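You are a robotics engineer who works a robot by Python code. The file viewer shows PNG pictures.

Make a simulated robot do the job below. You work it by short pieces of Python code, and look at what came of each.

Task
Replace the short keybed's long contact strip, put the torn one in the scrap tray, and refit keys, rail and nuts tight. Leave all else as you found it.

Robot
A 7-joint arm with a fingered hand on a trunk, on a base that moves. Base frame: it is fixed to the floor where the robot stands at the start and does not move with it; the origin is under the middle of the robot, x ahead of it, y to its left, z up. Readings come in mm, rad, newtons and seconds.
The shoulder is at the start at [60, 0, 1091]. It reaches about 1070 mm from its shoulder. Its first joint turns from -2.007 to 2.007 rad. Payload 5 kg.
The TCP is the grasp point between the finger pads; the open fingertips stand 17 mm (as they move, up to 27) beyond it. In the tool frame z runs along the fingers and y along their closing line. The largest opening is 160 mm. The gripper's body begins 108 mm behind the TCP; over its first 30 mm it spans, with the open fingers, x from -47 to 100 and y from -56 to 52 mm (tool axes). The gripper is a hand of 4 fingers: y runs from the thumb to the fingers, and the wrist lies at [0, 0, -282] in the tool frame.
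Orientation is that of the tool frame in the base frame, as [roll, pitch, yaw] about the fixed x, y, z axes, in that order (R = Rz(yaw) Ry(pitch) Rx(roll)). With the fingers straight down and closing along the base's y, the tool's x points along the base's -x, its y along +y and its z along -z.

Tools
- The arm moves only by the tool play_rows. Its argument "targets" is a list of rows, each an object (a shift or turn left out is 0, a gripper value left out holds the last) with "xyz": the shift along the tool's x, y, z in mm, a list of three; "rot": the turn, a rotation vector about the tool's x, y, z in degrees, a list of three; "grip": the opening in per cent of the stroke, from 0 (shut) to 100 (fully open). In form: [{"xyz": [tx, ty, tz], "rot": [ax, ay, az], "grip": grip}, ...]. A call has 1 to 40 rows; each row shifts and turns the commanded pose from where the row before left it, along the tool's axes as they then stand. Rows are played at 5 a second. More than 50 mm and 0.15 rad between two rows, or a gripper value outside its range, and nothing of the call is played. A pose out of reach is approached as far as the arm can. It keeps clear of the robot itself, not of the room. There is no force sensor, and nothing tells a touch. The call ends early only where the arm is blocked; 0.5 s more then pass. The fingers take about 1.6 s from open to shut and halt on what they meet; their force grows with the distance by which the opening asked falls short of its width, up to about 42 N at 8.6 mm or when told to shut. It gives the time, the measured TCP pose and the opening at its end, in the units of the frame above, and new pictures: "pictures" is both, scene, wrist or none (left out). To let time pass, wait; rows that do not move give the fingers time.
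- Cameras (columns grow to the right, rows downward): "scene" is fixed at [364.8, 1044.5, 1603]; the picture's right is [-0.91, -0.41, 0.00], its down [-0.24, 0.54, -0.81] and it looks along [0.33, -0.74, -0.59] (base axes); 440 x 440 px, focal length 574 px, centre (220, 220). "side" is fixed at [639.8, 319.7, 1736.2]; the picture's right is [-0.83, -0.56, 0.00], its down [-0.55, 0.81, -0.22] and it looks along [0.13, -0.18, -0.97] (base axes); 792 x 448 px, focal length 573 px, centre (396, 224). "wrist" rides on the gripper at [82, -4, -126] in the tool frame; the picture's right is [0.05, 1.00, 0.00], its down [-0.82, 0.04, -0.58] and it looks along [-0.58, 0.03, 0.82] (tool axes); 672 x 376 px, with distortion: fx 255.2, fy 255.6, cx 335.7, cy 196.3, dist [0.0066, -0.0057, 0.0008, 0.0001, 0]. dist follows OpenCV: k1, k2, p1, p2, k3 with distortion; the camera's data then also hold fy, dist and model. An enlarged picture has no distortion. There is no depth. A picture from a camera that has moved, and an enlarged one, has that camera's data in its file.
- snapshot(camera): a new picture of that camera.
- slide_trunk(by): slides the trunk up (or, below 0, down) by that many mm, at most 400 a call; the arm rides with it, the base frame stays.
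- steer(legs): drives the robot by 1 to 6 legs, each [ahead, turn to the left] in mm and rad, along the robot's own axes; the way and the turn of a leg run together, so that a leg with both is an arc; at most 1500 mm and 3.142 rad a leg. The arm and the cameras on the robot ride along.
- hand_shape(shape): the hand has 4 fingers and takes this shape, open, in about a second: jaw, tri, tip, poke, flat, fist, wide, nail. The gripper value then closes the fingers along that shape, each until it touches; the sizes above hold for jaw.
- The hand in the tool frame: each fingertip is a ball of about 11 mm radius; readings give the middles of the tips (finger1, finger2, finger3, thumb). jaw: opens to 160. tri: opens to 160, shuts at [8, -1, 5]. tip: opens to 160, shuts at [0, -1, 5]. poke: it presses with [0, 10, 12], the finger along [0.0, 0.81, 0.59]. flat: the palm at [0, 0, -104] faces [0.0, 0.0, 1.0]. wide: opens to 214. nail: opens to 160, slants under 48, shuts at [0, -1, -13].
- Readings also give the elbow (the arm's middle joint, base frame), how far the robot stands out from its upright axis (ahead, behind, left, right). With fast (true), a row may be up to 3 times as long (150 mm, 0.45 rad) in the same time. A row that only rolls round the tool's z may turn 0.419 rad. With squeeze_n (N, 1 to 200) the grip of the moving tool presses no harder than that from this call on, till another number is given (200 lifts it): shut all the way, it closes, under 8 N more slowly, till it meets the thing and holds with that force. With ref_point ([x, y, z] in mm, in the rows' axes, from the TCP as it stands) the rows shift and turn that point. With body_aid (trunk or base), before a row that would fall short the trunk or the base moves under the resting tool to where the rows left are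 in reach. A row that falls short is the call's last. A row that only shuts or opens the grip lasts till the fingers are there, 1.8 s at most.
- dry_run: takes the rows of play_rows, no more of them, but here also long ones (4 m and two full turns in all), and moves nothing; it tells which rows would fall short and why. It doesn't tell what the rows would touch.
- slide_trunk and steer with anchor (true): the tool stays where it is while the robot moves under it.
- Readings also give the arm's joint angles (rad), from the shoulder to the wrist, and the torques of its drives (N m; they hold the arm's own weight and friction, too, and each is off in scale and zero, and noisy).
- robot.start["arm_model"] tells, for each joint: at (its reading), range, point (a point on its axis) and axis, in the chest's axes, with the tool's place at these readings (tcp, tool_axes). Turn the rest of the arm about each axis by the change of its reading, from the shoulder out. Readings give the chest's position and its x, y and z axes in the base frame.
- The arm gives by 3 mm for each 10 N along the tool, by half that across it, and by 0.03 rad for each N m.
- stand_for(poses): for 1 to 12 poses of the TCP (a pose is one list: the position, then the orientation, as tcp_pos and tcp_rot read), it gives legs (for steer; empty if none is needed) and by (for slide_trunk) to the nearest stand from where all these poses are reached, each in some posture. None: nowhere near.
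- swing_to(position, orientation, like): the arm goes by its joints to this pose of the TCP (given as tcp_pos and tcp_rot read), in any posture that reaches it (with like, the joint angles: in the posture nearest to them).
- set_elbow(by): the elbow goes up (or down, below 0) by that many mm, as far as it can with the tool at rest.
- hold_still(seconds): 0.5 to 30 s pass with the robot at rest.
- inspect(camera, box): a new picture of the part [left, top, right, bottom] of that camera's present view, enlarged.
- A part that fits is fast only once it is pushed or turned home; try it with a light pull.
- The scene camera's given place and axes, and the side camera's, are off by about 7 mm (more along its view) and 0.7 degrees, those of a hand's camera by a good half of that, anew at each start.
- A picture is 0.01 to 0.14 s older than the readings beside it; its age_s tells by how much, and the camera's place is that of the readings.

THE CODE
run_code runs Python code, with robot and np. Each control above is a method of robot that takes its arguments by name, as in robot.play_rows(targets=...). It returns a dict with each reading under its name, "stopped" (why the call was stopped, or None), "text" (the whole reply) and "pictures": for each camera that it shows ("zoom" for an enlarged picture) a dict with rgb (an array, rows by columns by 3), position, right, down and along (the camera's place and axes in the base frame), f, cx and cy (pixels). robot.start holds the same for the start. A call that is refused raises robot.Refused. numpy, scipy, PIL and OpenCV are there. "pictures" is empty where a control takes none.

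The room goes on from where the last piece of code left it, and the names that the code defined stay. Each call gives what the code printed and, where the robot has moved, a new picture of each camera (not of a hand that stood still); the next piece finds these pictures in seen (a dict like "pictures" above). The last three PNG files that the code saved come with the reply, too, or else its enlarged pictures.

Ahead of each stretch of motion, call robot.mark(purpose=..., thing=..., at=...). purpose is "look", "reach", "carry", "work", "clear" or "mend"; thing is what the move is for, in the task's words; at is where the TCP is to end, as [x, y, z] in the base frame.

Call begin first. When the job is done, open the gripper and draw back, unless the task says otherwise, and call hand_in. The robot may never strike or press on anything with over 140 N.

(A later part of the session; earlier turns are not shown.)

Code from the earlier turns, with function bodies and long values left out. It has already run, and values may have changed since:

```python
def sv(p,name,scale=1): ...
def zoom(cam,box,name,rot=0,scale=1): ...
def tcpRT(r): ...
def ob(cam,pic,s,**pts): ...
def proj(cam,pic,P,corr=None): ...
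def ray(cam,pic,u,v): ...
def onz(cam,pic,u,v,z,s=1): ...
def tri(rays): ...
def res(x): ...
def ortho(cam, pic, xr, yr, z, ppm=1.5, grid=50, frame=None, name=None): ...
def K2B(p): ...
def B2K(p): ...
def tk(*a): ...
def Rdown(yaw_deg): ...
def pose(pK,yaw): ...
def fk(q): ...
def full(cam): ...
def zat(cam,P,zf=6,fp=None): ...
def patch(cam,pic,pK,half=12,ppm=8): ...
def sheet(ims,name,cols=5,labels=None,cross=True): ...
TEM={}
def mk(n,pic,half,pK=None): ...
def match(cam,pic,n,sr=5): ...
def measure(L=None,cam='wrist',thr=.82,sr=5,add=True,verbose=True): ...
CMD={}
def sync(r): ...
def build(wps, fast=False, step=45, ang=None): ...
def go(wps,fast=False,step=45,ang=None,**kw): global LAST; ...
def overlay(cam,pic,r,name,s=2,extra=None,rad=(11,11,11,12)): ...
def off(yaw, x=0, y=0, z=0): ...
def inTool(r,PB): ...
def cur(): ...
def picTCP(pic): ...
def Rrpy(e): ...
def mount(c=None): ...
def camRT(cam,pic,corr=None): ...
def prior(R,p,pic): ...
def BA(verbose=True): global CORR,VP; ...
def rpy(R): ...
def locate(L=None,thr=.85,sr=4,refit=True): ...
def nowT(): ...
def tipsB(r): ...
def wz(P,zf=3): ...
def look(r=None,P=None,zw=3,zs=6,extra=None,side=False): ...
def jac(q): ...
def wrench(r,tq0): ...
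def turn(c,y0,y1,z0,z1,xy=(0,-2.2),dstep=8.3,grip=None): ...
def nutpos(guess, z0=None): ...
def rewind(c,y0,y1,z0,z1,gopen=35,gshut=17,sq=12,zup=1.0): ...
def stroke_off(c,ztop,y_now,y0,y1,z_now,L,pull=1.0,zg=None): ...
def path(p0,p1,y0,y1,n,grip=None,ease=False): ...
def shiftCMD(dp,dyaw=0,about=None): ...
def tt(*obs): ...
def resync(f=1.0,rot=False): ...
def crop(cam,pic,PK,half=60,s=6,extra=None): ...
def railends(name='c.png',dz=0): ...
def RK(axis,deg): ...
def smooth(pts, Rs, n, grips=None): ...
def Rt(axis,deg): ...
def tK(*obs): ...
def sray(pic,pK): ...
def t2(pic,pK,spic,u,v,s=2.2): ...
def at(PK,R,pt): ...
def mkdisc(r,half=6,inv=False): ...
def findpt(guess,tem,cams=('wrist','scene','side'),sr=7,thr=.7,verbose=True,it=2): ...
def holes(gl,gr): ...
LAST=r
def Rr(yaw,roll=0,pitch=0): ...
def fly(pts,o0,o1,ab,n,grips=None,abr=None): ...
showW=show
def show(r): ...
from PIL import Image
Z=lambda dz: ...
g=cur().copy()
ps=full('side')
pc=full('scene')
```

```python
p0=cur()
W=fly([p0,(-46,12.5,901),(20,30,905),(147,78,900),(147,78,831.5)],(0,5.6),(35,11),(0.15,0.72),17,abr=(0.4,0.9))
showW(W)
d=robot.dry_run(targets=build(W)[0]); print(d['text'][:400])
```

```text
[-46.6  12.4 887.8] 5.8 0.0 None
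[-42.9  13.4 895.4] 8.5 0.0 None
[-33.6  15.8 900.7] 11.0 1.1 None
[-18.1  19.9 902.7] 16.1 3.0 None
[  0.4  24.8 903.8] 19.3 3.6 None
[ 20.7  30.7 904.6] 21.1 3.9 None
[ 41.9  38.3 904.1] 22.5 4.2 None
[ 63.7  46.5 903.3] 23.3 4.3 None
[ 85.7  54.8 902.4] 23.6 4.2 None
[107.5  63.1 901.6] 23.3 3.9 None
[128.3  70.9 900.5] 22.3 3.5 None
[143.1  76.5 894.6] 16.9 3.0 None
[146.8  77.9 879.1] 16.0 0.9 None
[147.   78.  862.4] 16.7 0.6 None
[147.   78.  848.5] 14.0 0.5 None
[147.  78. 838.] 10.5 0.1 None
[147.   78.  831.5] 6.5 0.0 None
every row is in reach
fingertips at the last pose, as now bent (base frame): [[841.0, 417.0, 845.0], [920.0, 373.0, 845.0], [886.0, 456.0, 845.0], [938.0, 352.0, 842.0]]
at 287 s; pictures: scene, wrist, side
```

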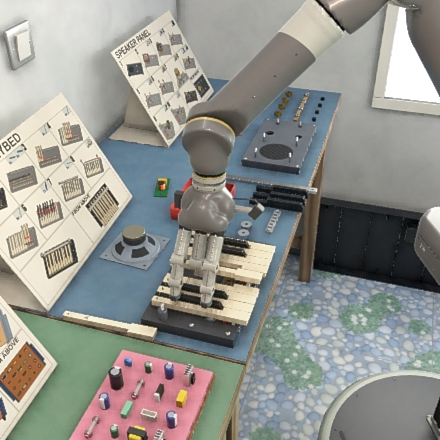

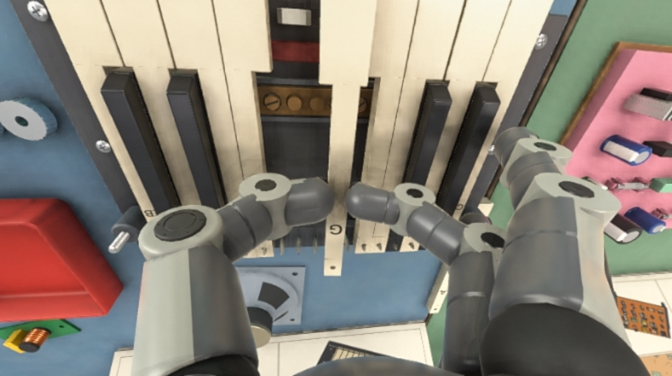

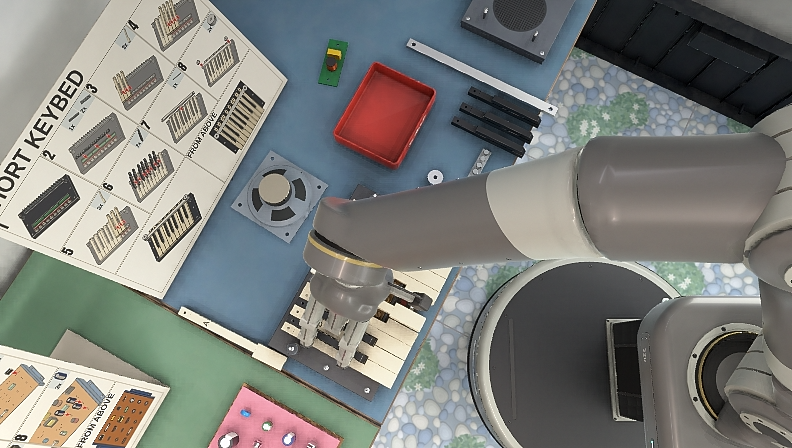

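```python
robot.mark(purpose='carry',thing='white key G',at=[float(a) for a in K2B([147,78,828.5])])
r=go(W)
a,b,c=look(zw=2,zs=3,side=3)
```

```text
t 291.0 K [147.72  78.04 831.9 ] rpy [11.03 -0.11 35.01] w 4.9 stop None
  q [ 0.49  1.15  0.5   0.88 -0.72  1.48 -2.28] tq [  0.56 -50.05   1.15 -10.04   0.3    0.37  -0.23] tips [[29.6, 95.3, 3.5], [0.3, 13.1, -11.9], [-29.5, 94.6, 3.9], [0.0, -16.5, -14.5]]
  rows 17 err K [0.72 0.04 0.4 ] rot [ 0.09 -0.07  0.01]
at 291 s; pictures: scene, wrist, side, a.png, b.png, c.png
```

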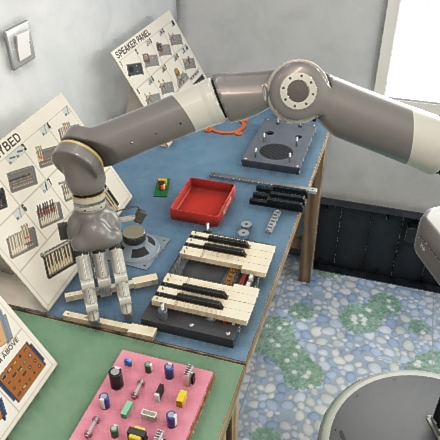

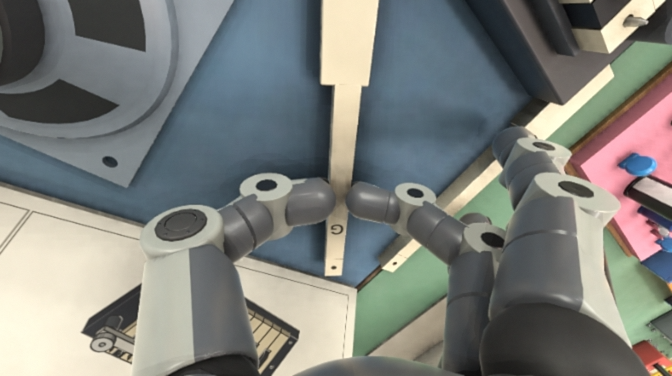

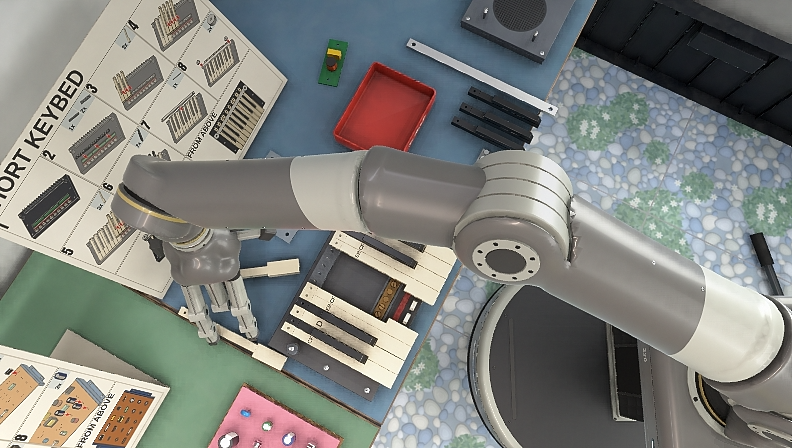

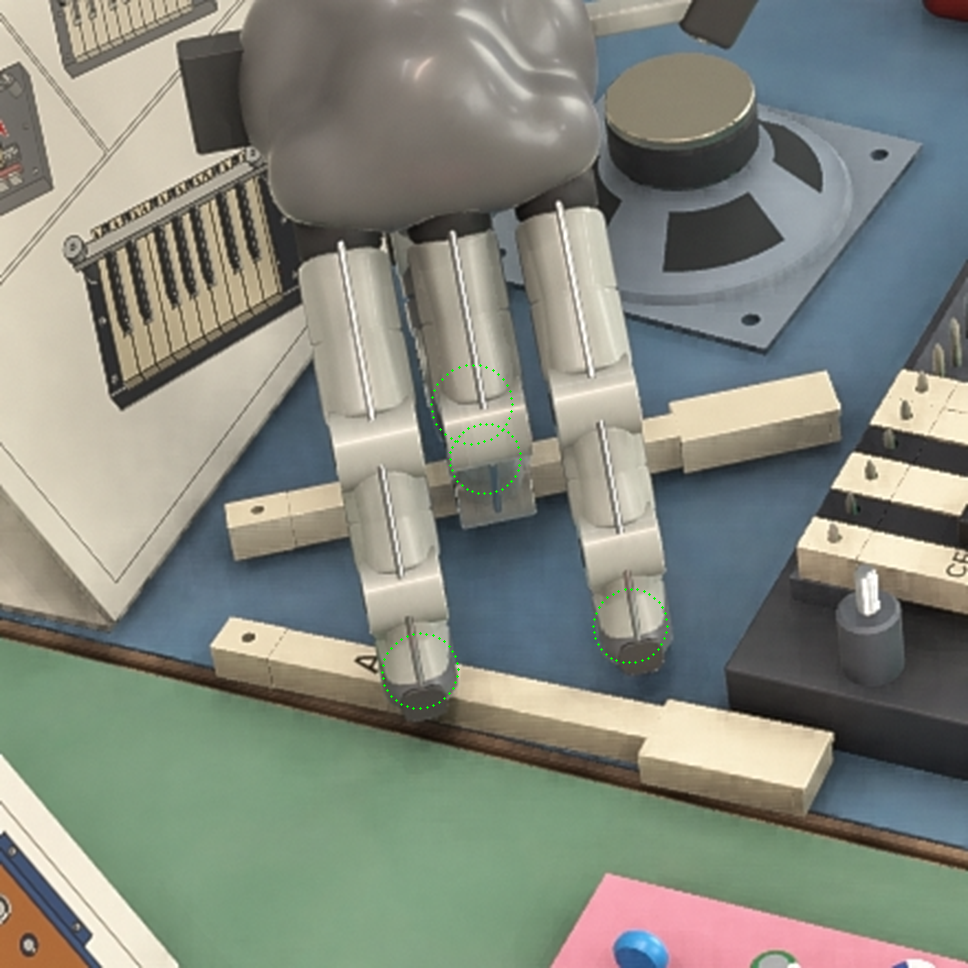

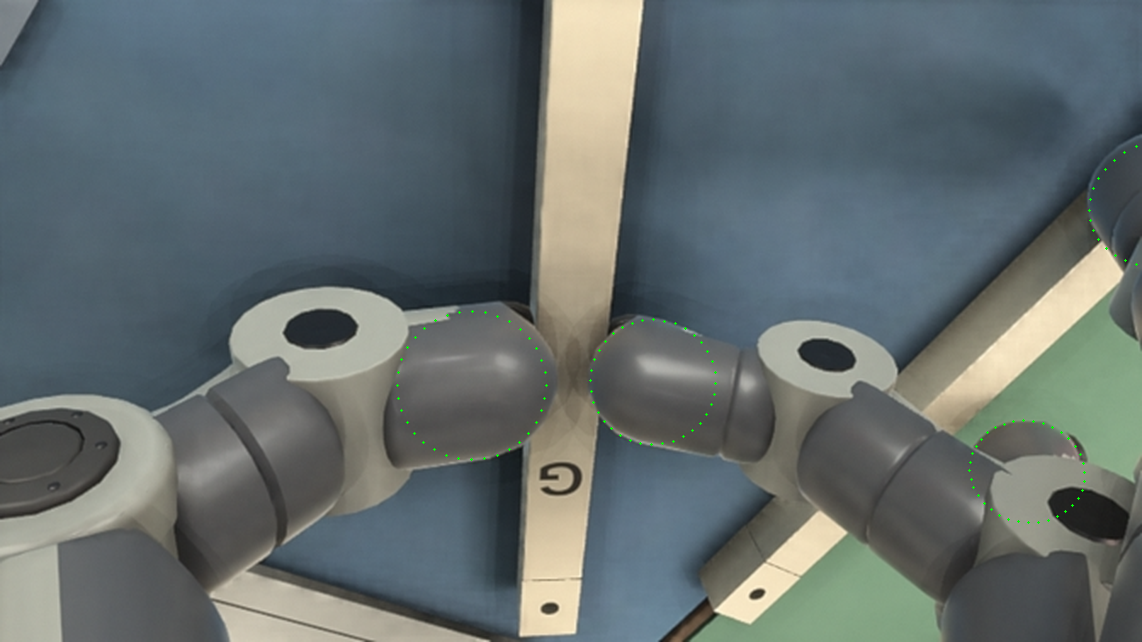

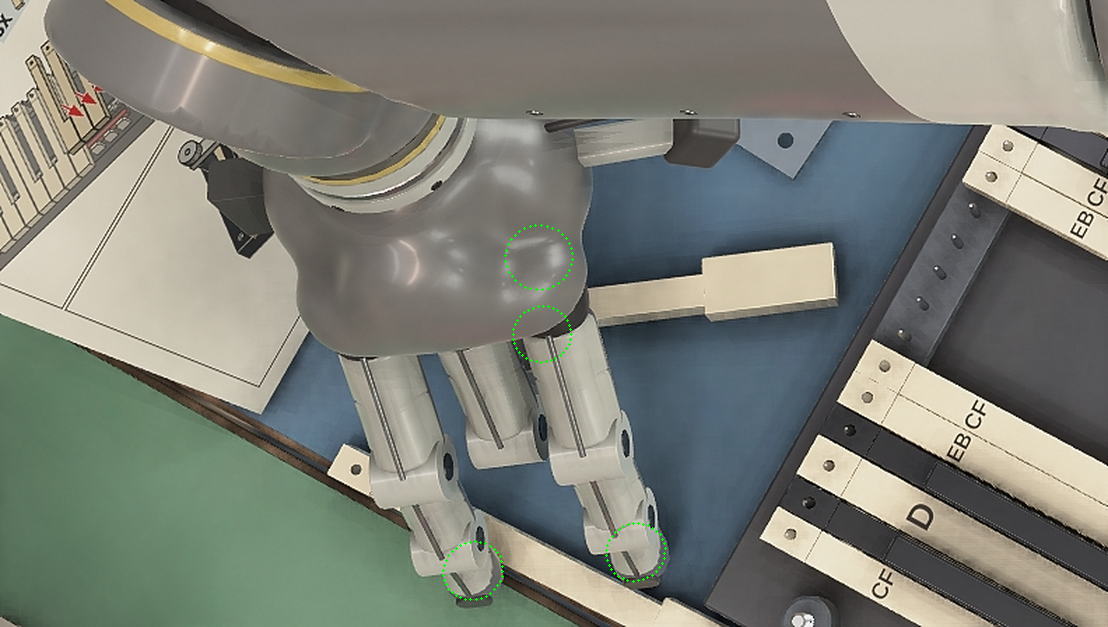

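```python
print([ (j['range']) for j in robot.start['arm_model']['joints']] if 'joints' in robot.start['arm_model'] else robot.start['arm_model'])
def dry(W):
    rows=build(W,fast=True,step=150,ang=60)[0]
    d=robot.dry_run(targets=rows); print(len(rows),d['text'][:330].replace('\n',' | ')); return d
for Y in (90,-270):
    pre=[(np.array([147,78,890.]),35,None,1)]+path((147,78,890),(-132,24.4,890),35,Y,8)
    print('--',Y)
    d=dry(pre+[(np.array([-132,24.4,860.]),Y,None,1)])
    d=dry(pre+[(np.array([-132,24.4,860.]),Y,None,1),(np.array([-132,24.4,890.]),Y,None,1),(np.array([-172,182,890.]),Y,None,1),(np.array([-172,182,827.]),Y,None,1)])
    d=dry(pre+[(np.array([-132,-26.5,860.]),Y,None,1)])
    d=dry(pre+[(np.array([-89,-1,846.]),Y,None,1)])
    d=dry(pre+[(np.array([-119,-257,822.]),Y,None,1)])
print(d.keys())
```

```text
{'at': [0.09425, 0.38345, 0.14923, 1.85651, -0.35587, 1.06046, -1.76837], 'range': [[-1.95477, 1.95477], [-0.31416, 2.70526], [-2.56563, 2.56563], [0.03491, 2.56563], [-2.86234, 2.86234], [-2.86234, 2.86234], [-3.00197, 3.00197]], 'point': [[59.9, -0.1, -99.9], [59.9, -0.1, 0.1], [103.2, -4.2, 107.7], [240.7, -11.3, 344.2], [363.8, -3.2, 297.7], [573.5, 15.2, 133.0], [573.5, 15.3, 63.0]], 'axis': [[0.0001, 0.0001, -1.0], [0.0942, 0.9956, 0.0001], [0.3725, -0.0353, 0.9274], [-0.0441, 0.9975, 0.0557], [0.7844, 0.0691, -0.6163], [0.1699, 0.8492, -0.5], [0.0001, 0.0001, -1.0]], 'slides': [False, False, False, False, False, False, False], 'tcp': [573.6, 15.3, -148.7], 'tool_axes': [[-1.0, -0.0001, -0.0001], [-0.0001, 1.0, 0.0001], [0.0001, 0.0001, -1.0]]}
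-- 90
10 every row is in reach | fingertips at the last pose, as now bent (base frame): [[564.0, 240.0, 855.0], [642.0, 279.0, 871.0], [557.0, 300.0, 855.0], [671.0, 283.0, 873.0]]
14 every row is in reach | fingertips at the last pose, as now bent (base frame): [[506.0, 392.0, 823.0], [584.0, 431.0, 839.0], [500.0, 452.0, 823.0], [613.0, 435.0, 841.0]]
10 every row is in reach | fingertips at the last pose, as now bent (base frame): [[570.0, 190.0, 855.0], [648.0, 229.0, 871.0], [563.0, 249.0, 855.0], [676.0, 232.0, 873.0]]
10 every row is in reach | fingertips at the last pose, as now bent (base frame): [[609.0, 220.0, 841.0], [687.0, 259.0, 857.0], [603.0, 279.0, 841.0], [716.0, 262.0, 859.0]]
11 every row is in reach | fingertips at the last pose, as now bent (base frame): [[608.0, -38.0, 817.0], [687.0, 1.0, 833.0], [602.0, 22.0, 817.0], [715.0, 4.0, 835.0]]
-- -270
10 every row is in reach | fingertips at the last pose, as now bent (base frame): [[564.0, 240.0, 855.0], [642.0, 279.0, 871.0], [557.0, 300.0, 855.0], [671.0, 282.0, 873.0]]
14 every row is in reach | fingertips at the last pose, as now bent (base frame): [[506.0, 392.0, 823.0], [584.0, 431.0, 839.0], [499.0, 452.0, 823.0], [613.0, 435.0, 841.0]]
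10 every row is in reach | fingertips at the last pose, as now bent (base frame): [[570.0, 190.0, 855.0], [648.0, 229.0, 871.0], [563.0, 249.0, 855.0], [676.0, 232.0, 873.0]]
10 every row is in reach | fingertips at the last pose, as now bent (base frame): [[609.0, 220.0, 841.0], [687.0, 259.0, 857.0], [603.0, 279.0, 841.0], [716.0, 262.0, 859.0]]
11 every row is in reach | fingertips at the last pose, as now bent (base frame): [[609.0, -38.0, 817.0], [687.0, 1.0, 833.0], [602.0, 22.0, 817.0], [715.0, 4.0, 835.0]]
dict_keys(['stopped', 'text', 'every row is in reach', 'fingertips at the last pose, as now bent (base frame)', 'pictures'])
at 291 s; pictures: scene, wrist, side
```

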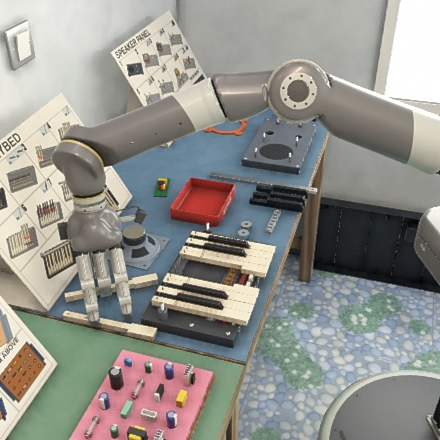

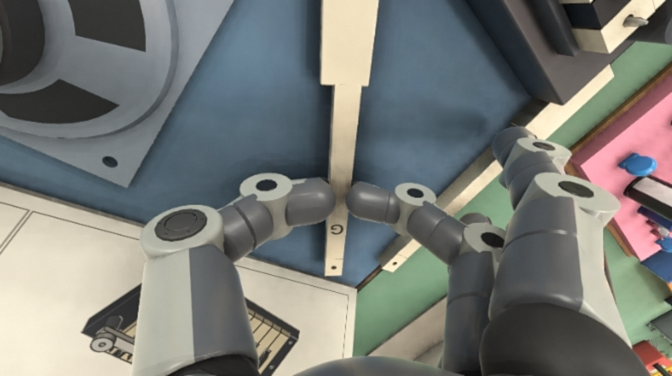

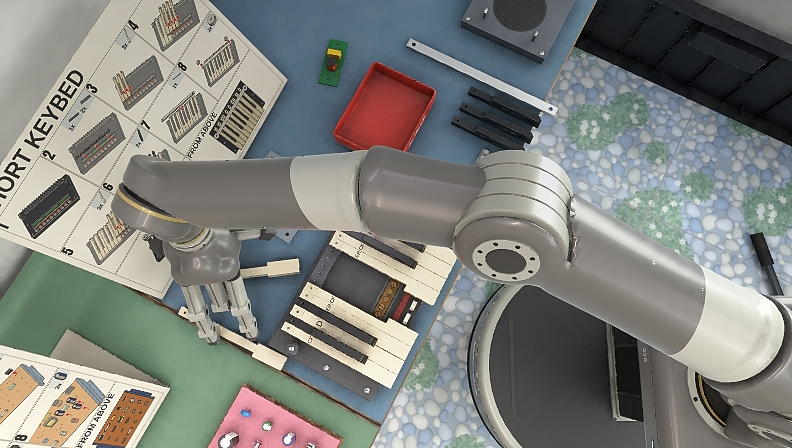

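```python
r=go([(np.array([147,78,829.6]),None,None,1),(np.array([147,78,828.3]),None,None,1),(None,None,13,1)])
a=zat('scene',K2B([147,78,825]),4); Image.fromarray(np.asarray(a['rgb']).astype(np.uint8)).resize((880,880),Image.LANCZOS).save('c.png')
robot.mark(purpose='reach',thing='white key F',at=[float(a) for a in K2B([-132,23.8,860])])
W=fly([cur(),(147,78,897),(-132,23.8,897),(-132,23.8,873)],(35,11),(90,0),(0.22,0.85),17,grips=([0,0.15,0.75,1],[13,13,52,52]))
d=robot.dry_run(targets=build(W)[0]); print(d['text'][:200])
if 'every row' in d['text']:
    r=go(W)
    a,b,c=look(zw=2,zs=5)
```

```text
t 292.6 K [147.2  77.9 827.5] rpy [11.03 -0.11 35.01] w 12.7 stop None
  q [ 0.49  1.16  0.5   0.88 -0.72  1.48 -2.28] tq [  0.37 -49.55   1.2  -10.63   0.25   0.52  -0.22] tips [[29.7, 122.8, -12.7], [0.1, 16.9, -11.6], [-30.2, 122.6, -12.8], [0.1, -18.8, -14.2]]
  rows 3 err K [ 0.2 -0.1 -0.8] rot [ 0.09 -0.07  0.01]
every row is in reach
fingertips at the last pose, as now bent (base frame): [[536.0, 236.0, 885.0], [638.0, 278.0, 884.0], [529.0, 296.0, 885.0], [674.0, 282.0, 886.0]]
t 296.5 K [-132.83   24.66  871.3 ] rpy [ 0.21  0.06 90.13] w 51.6 stop None
  q [ 0.85  0.46  0.78  2.15 -0.71  0.84 -2.62] tq [  1.08 -24.88   0.47  -8.36  -0.05   0.35  -0.33] tips [[30.0, 125.5, -15.7], [0.4, 36.6, -8.6], [-29.5, 122.1, -11.4], [0.6, -38.7, -11.3]]
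  rows 17 err K [-0.83  0.86 -1.7 ] rot [-0.06  0.21  0.13]
at 296 s; pictures: scene, wrist, side, c.png, a.png, b.png
```

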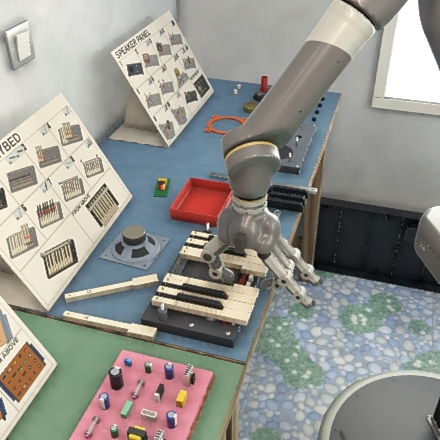

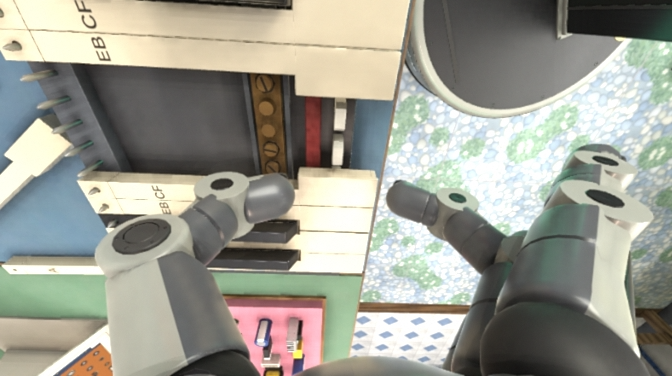

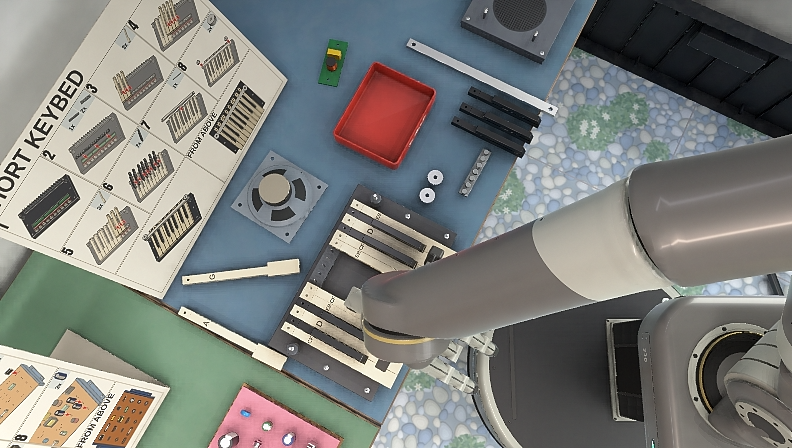

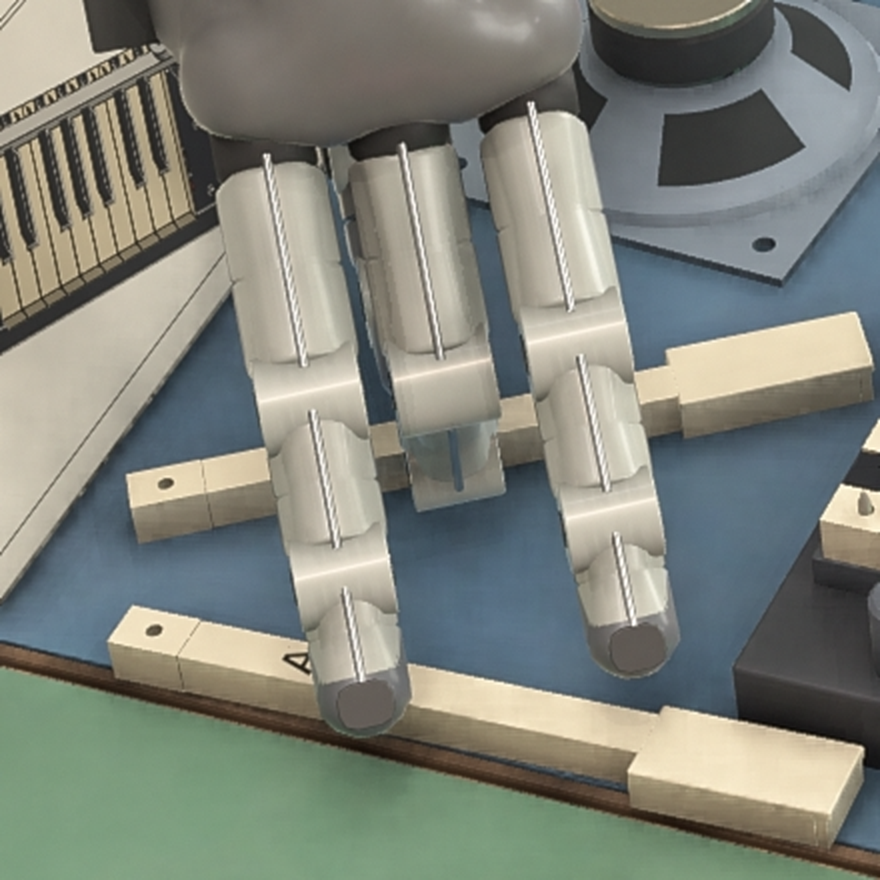

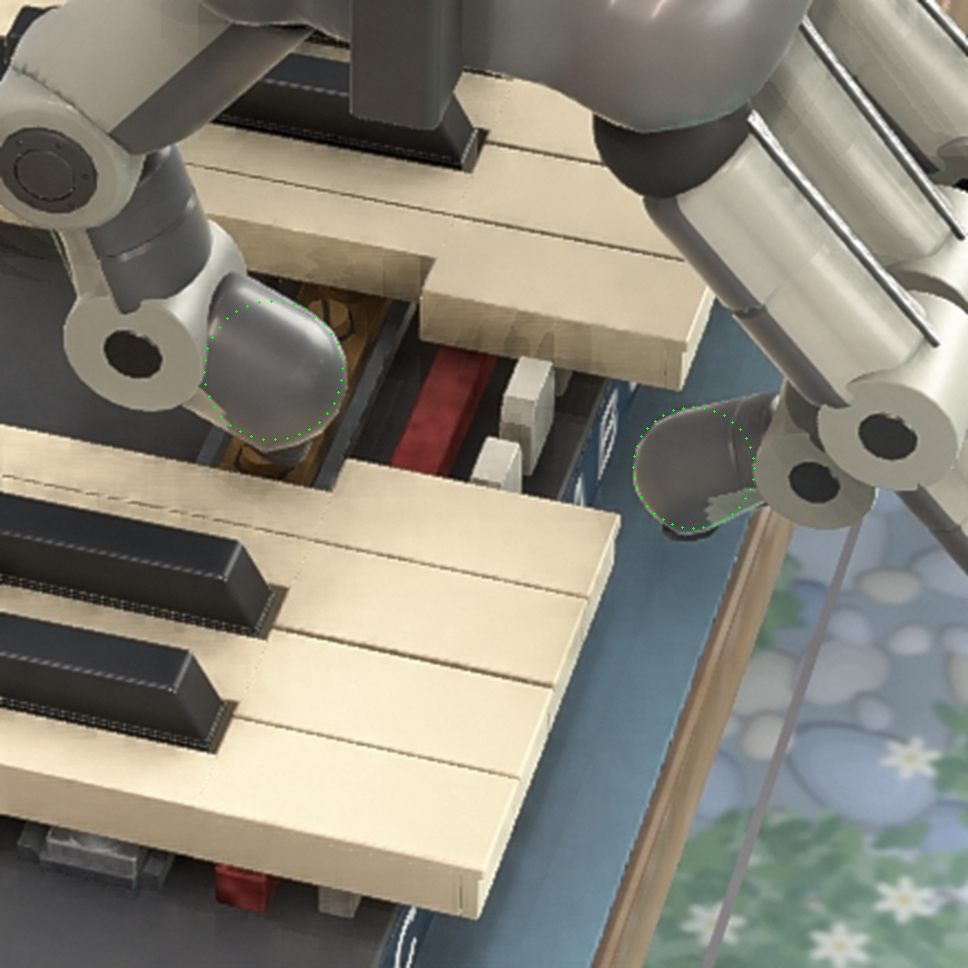

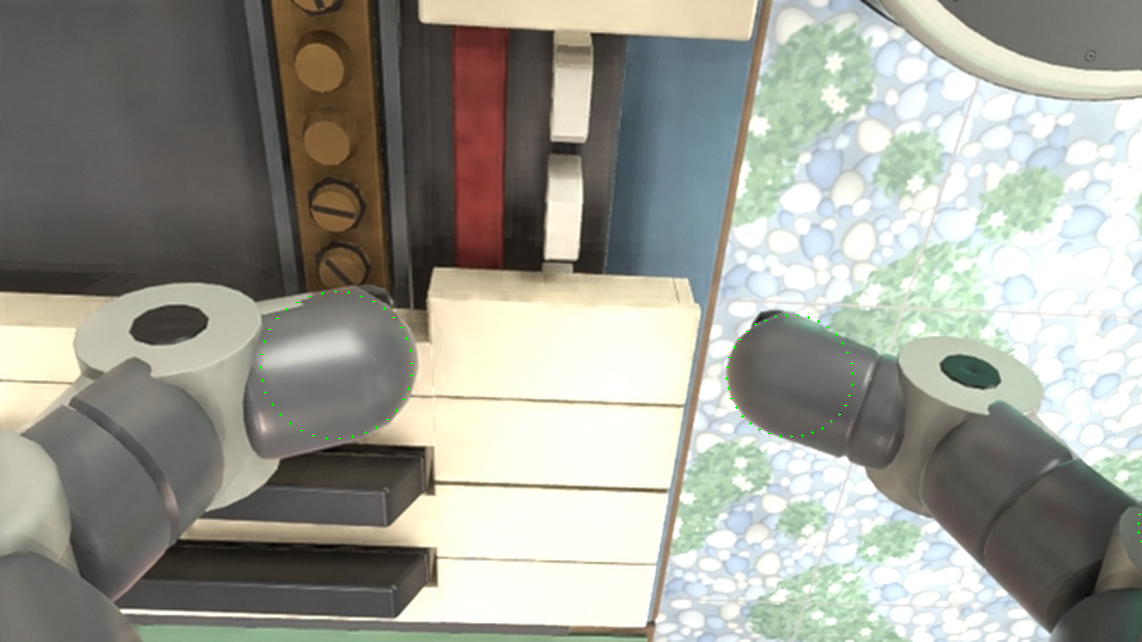

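```python
print(list(TEM.keys()))
R,p=nowT(); print('prior',B2K(p))
try: locate(refit=False)
except Exception as e: print(e)
R,p=nowT()
ims=[]
for P in ([-104,24,866],[-160,24,866]):
    z=wz(K2B(P),6); ims.append(np.asarray(z['rgb']).astype(np.uint8))
sheet(ims,'b.png',1,cross=False)
z=zat('scene',K2B([-132,24,866]),6)
Image.fromarray(np.asarray(z['rgb']).astype(np.uint8)).resize((1100,1100),Image.LANCZOS).save('a.png')
print(B2K(tipsB(LAST)))
```

```text
['nutL', 'nutR', 'scrRR', 'scrRL', 'scrFR', 'scrFL', 'kFL', 'kFR', 'tC', 'tD', 'tE', 'tF', 'tG', 'tA', 'tB', 'tC2', 'tD2', 'tE2', 'g1', 'g2', 'g9']
prior [-132.65   24.54  871.61]
located by ['kFL', 'tE', 'tF', 'tB', 'tC2', 'g1', 'g2'] K [-132.84   25.13  871.98] rpy [ 0.27 -0.06 90.16] minus cmd [-0.84  1.33 -1.02]
[[-258.19   -5.23  888.25]
 [-169.4    24.62  880.75]
 [-254.97   54.29  883.99]
 [ -94.09   24.62  883.09]]
at 296 s; pictures: b.png, a.png
```

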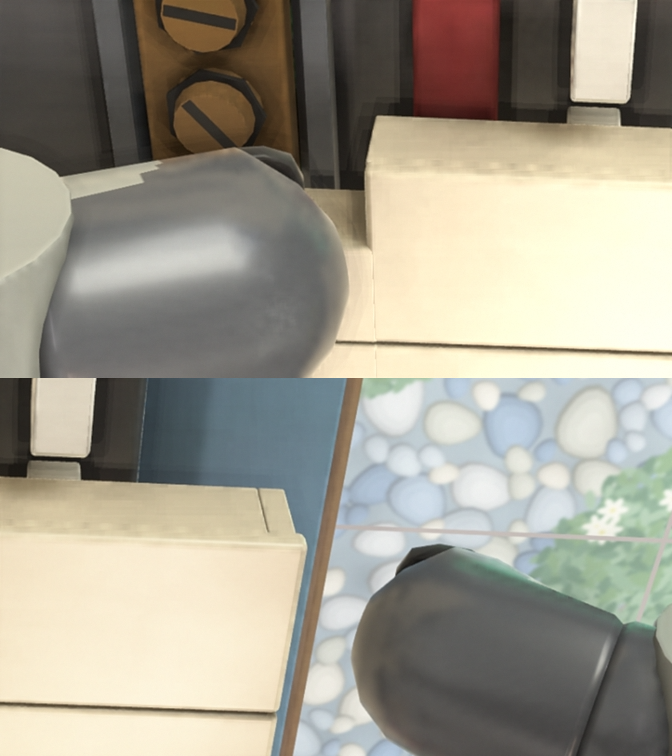

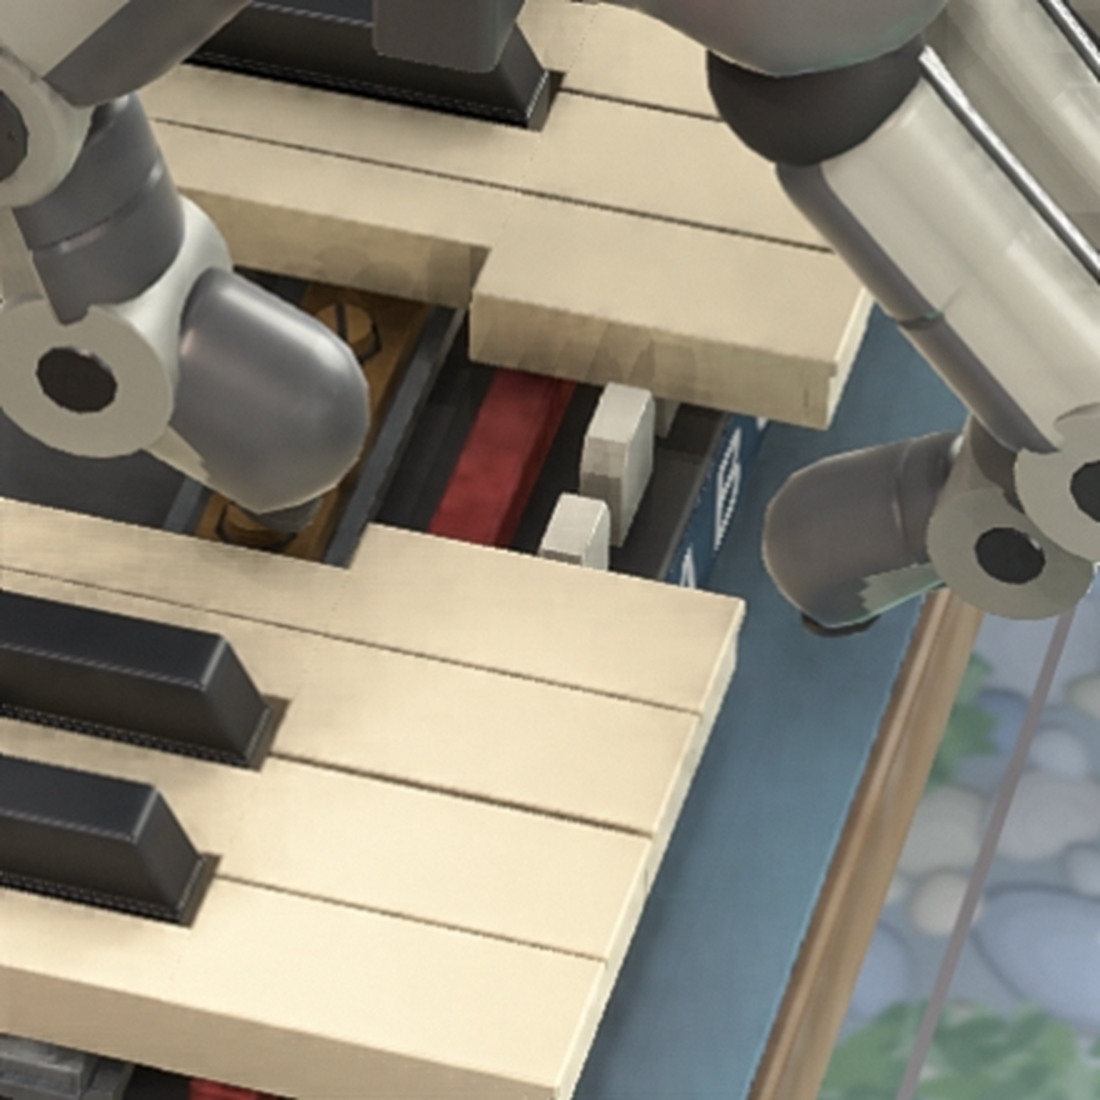

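```python
W=[(np.array([-131.0,22.8,869.5]),Rr(90,0,-4),50.5,1),(np.array([-130.4,22.6,865.5]),Rr(90,0,-9),49,1),(np.array([-130.4,22.6,862]),Rr(90,0,-12),48,1),(np.array([-130.4,22.6,860.0]),Rr(90,0,-12),48,1)]
r=go(W)
locate(refit=False)
def sgrip_look(vc,z=861):
    ims=[]
    for P in ([-104,vc,z],[-158,vc,z]):
        zz=wz(K2B(P),6); ims.append(np.asarray(zz['rgb']).astype(np.uint8))
    sheet(ims,'b.png',1,cross=False)
    Image.open('b.png').resize((1008,1134),Image.LANCZOS).save('b.png')
    zz=zat('scene',K2B([-125,vc,z+4]),6)
    Image.fromarray(np.asarray(zz['rgb']).astype(np.uint8)).resize((1100,1100),Image.LANCZOS).save('a.png')
sgrip_look(24)
```

```text
t 297.7 K [-131.87   23.35  858.9 ] rpy [  0.21 -11.97  90.08] w 48.6 stop None
  q [ 1.12  0.56  0.96  2.19 -0.62  0.7  -2.74] tq [  0.7  -23.56   1.77  -7.8    0.15   0.11  -0.26] tips [[30.0, 123.5, -15.3], [0.7, 34.4, -11.1], [-30.8, 123.6, -15.1], [0.9, -36.0, -14.8]]
  rows 4 err K [-1.47  0.75 -1.1 ] rot [-0.03  0.2   0.12]
located by ['tF', 'tB', 'tC2', 'g1'] K [-130.83   23.37  859.72] rpy [  0.21 -11.87  90.04] minus cmd [-0.43  0.77 -0.28]
at 298 s; pictures: scene, wrist, side, b.png, a.png
```

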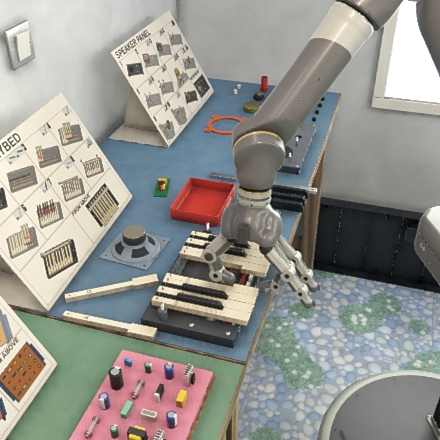

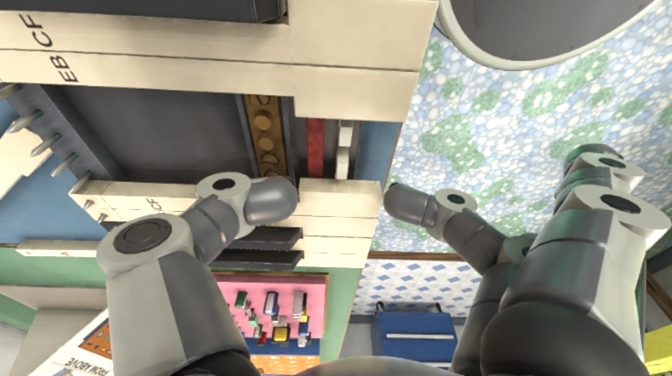

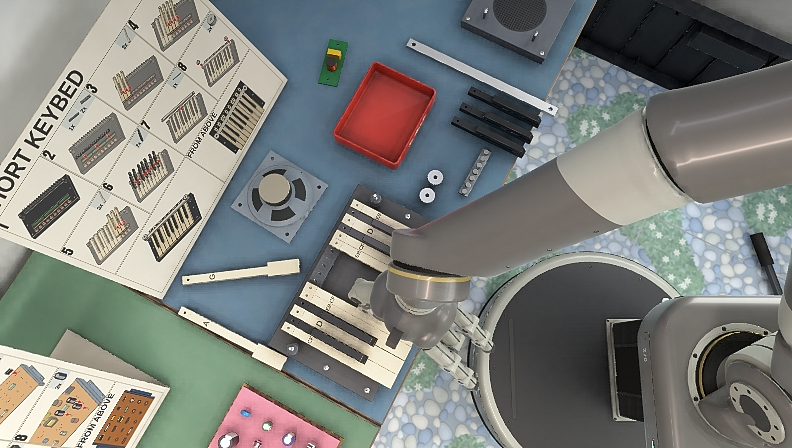

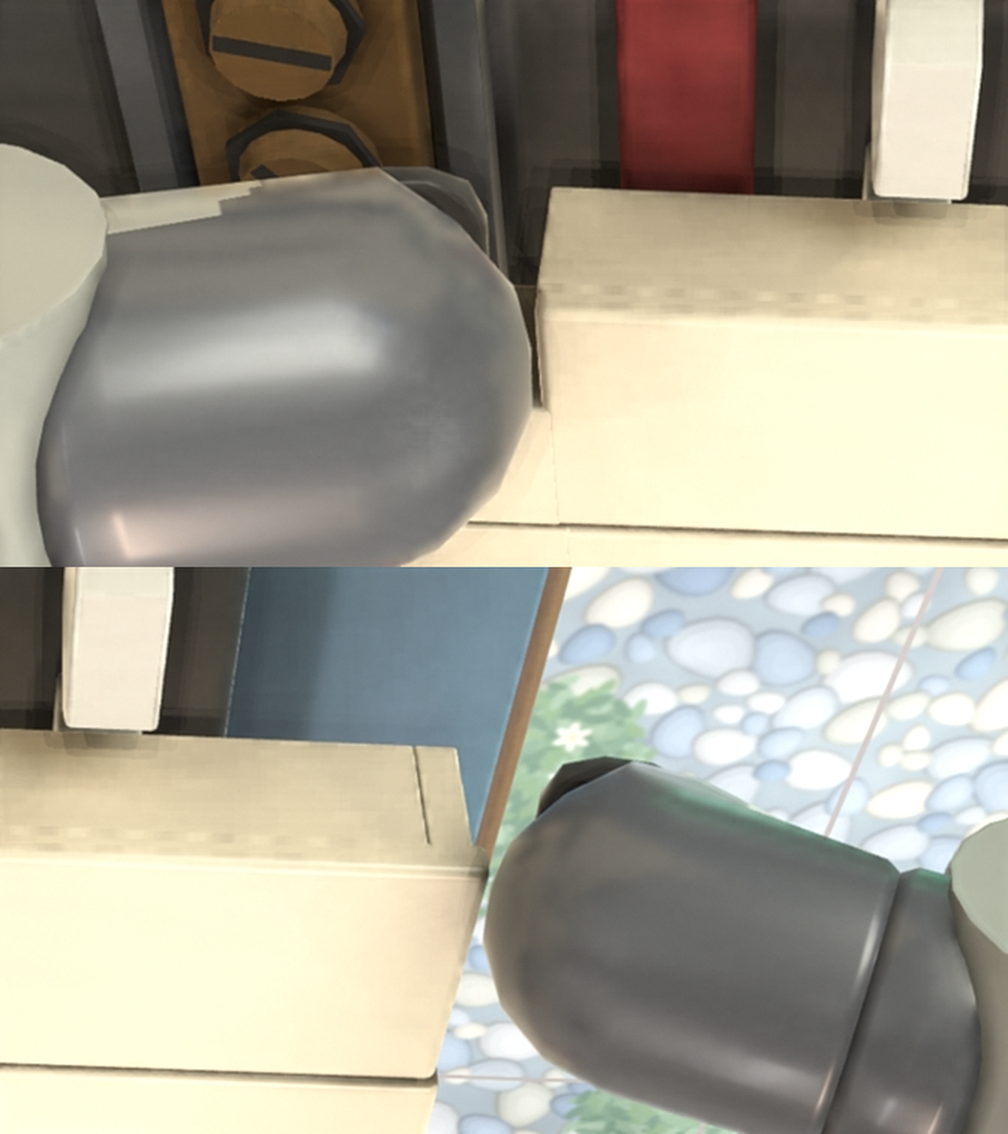

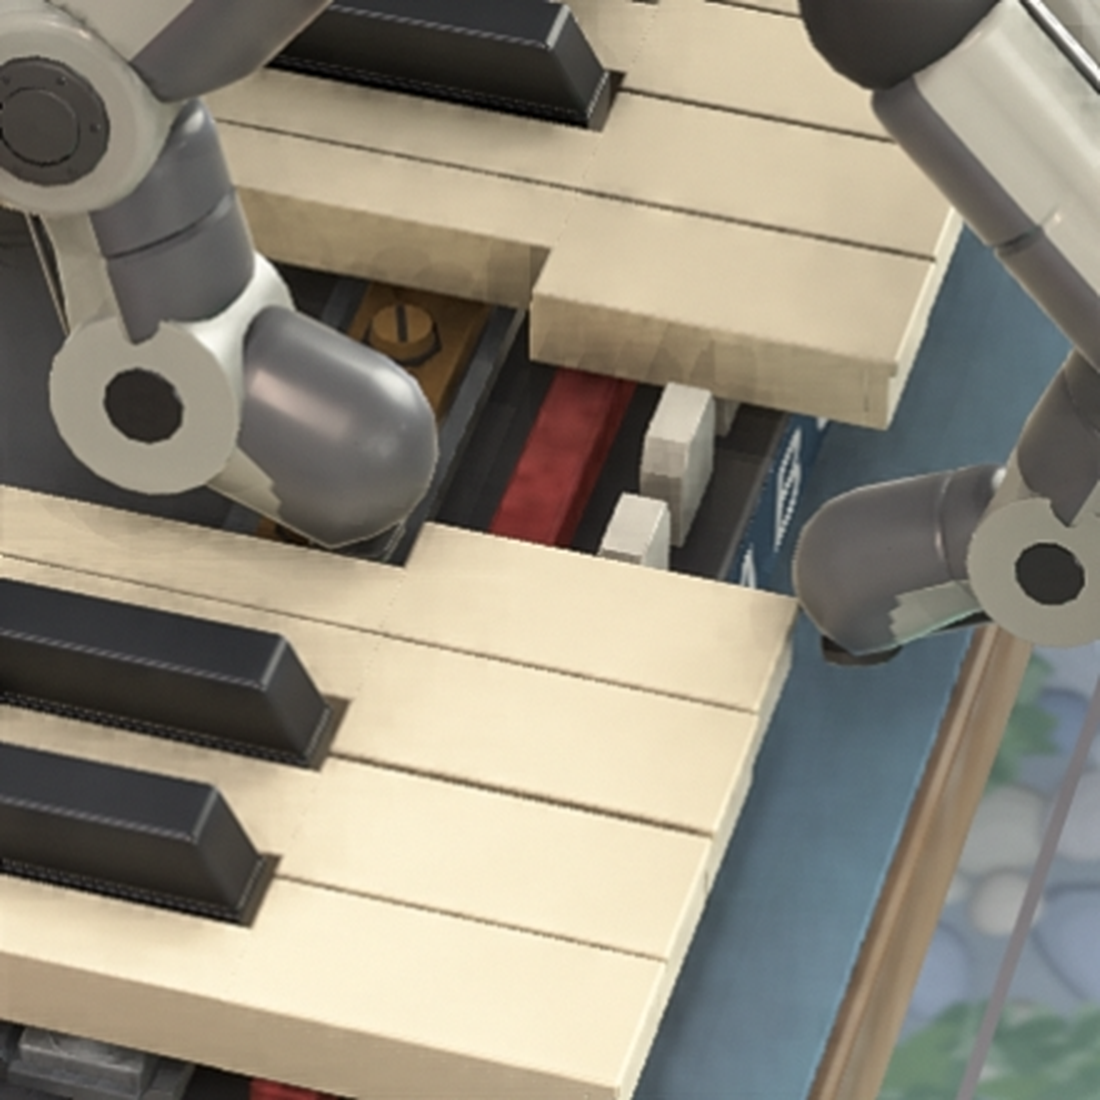

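```python
r=go([(None,None,0,1)],squeeze_n=14)
robot.mark(purpose='carry',thing='white key F',at=[float(a) for a in K2B([-170,182,827])])
p=cur()
r=go([(p+[0,0,3],None,None,1),(p+[0,0,6],None,None,1),(p+[0,0,9.5],None,None,1)])
sgrip_look(24,870)
zz=zat('scene',K2B([-60,38,868]),3.5); Image.fromarray(np.asarray(zz['rgb']).astype(np.uint8)).resize((1100,1100),Image.LANCZOS).save('a.png')
zz=wz(K2B([-20,38,868]),3); Image.fromarray(np.asarray(zz['rgb']).astype(np.uint8)).resize((1142,639),Image.LANCZOS).save('c.png')
```

```text
t 298.8 K [-131.65   23.52  859.1 ] rpy [  0.21 -11.97  90.08] w 40.7 stop None
  q [ 1.13  0.56  0.96  2.19 -0.62  0.7  -2.74] tq [  0.6  -23.7    1.94  -7.04   0.07  -0.01  -0.22] tips [[30.2, 115.8, -8.3], [-0.2, 31.2, -12.5], [-30.0, 115.9, -8.1], [0.0, -33.1, -13.4]]
  rows 1 err K [-1.25  0.92 -0.9 ] rot [-0.03  0.2   0.12]
t 299.9 K [-130.34   23.47  869.5 ] rpy [  0.21 -11.97  90.08] w 39.5 stop None
  q [ 1.14  0.54  0.98  2.19 -0.61  0.72 -2.76] tq [  0.32 -22.7    1.81  -7.92   0.07  -0.01  -0.19] tips [[29.6, 96.2, 2.7], [-0.2, 31.2, -12.5], [-29.6, 97.3, 3.7], [0.5, -33.2, -12.8]]
  rows 3 err K [ 0.06  0.87 -0.  ] rot [-0.03  0.2   0.12]
at 300 s; pictures: scene, wrist, side, b.png, a.png, c.png
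```

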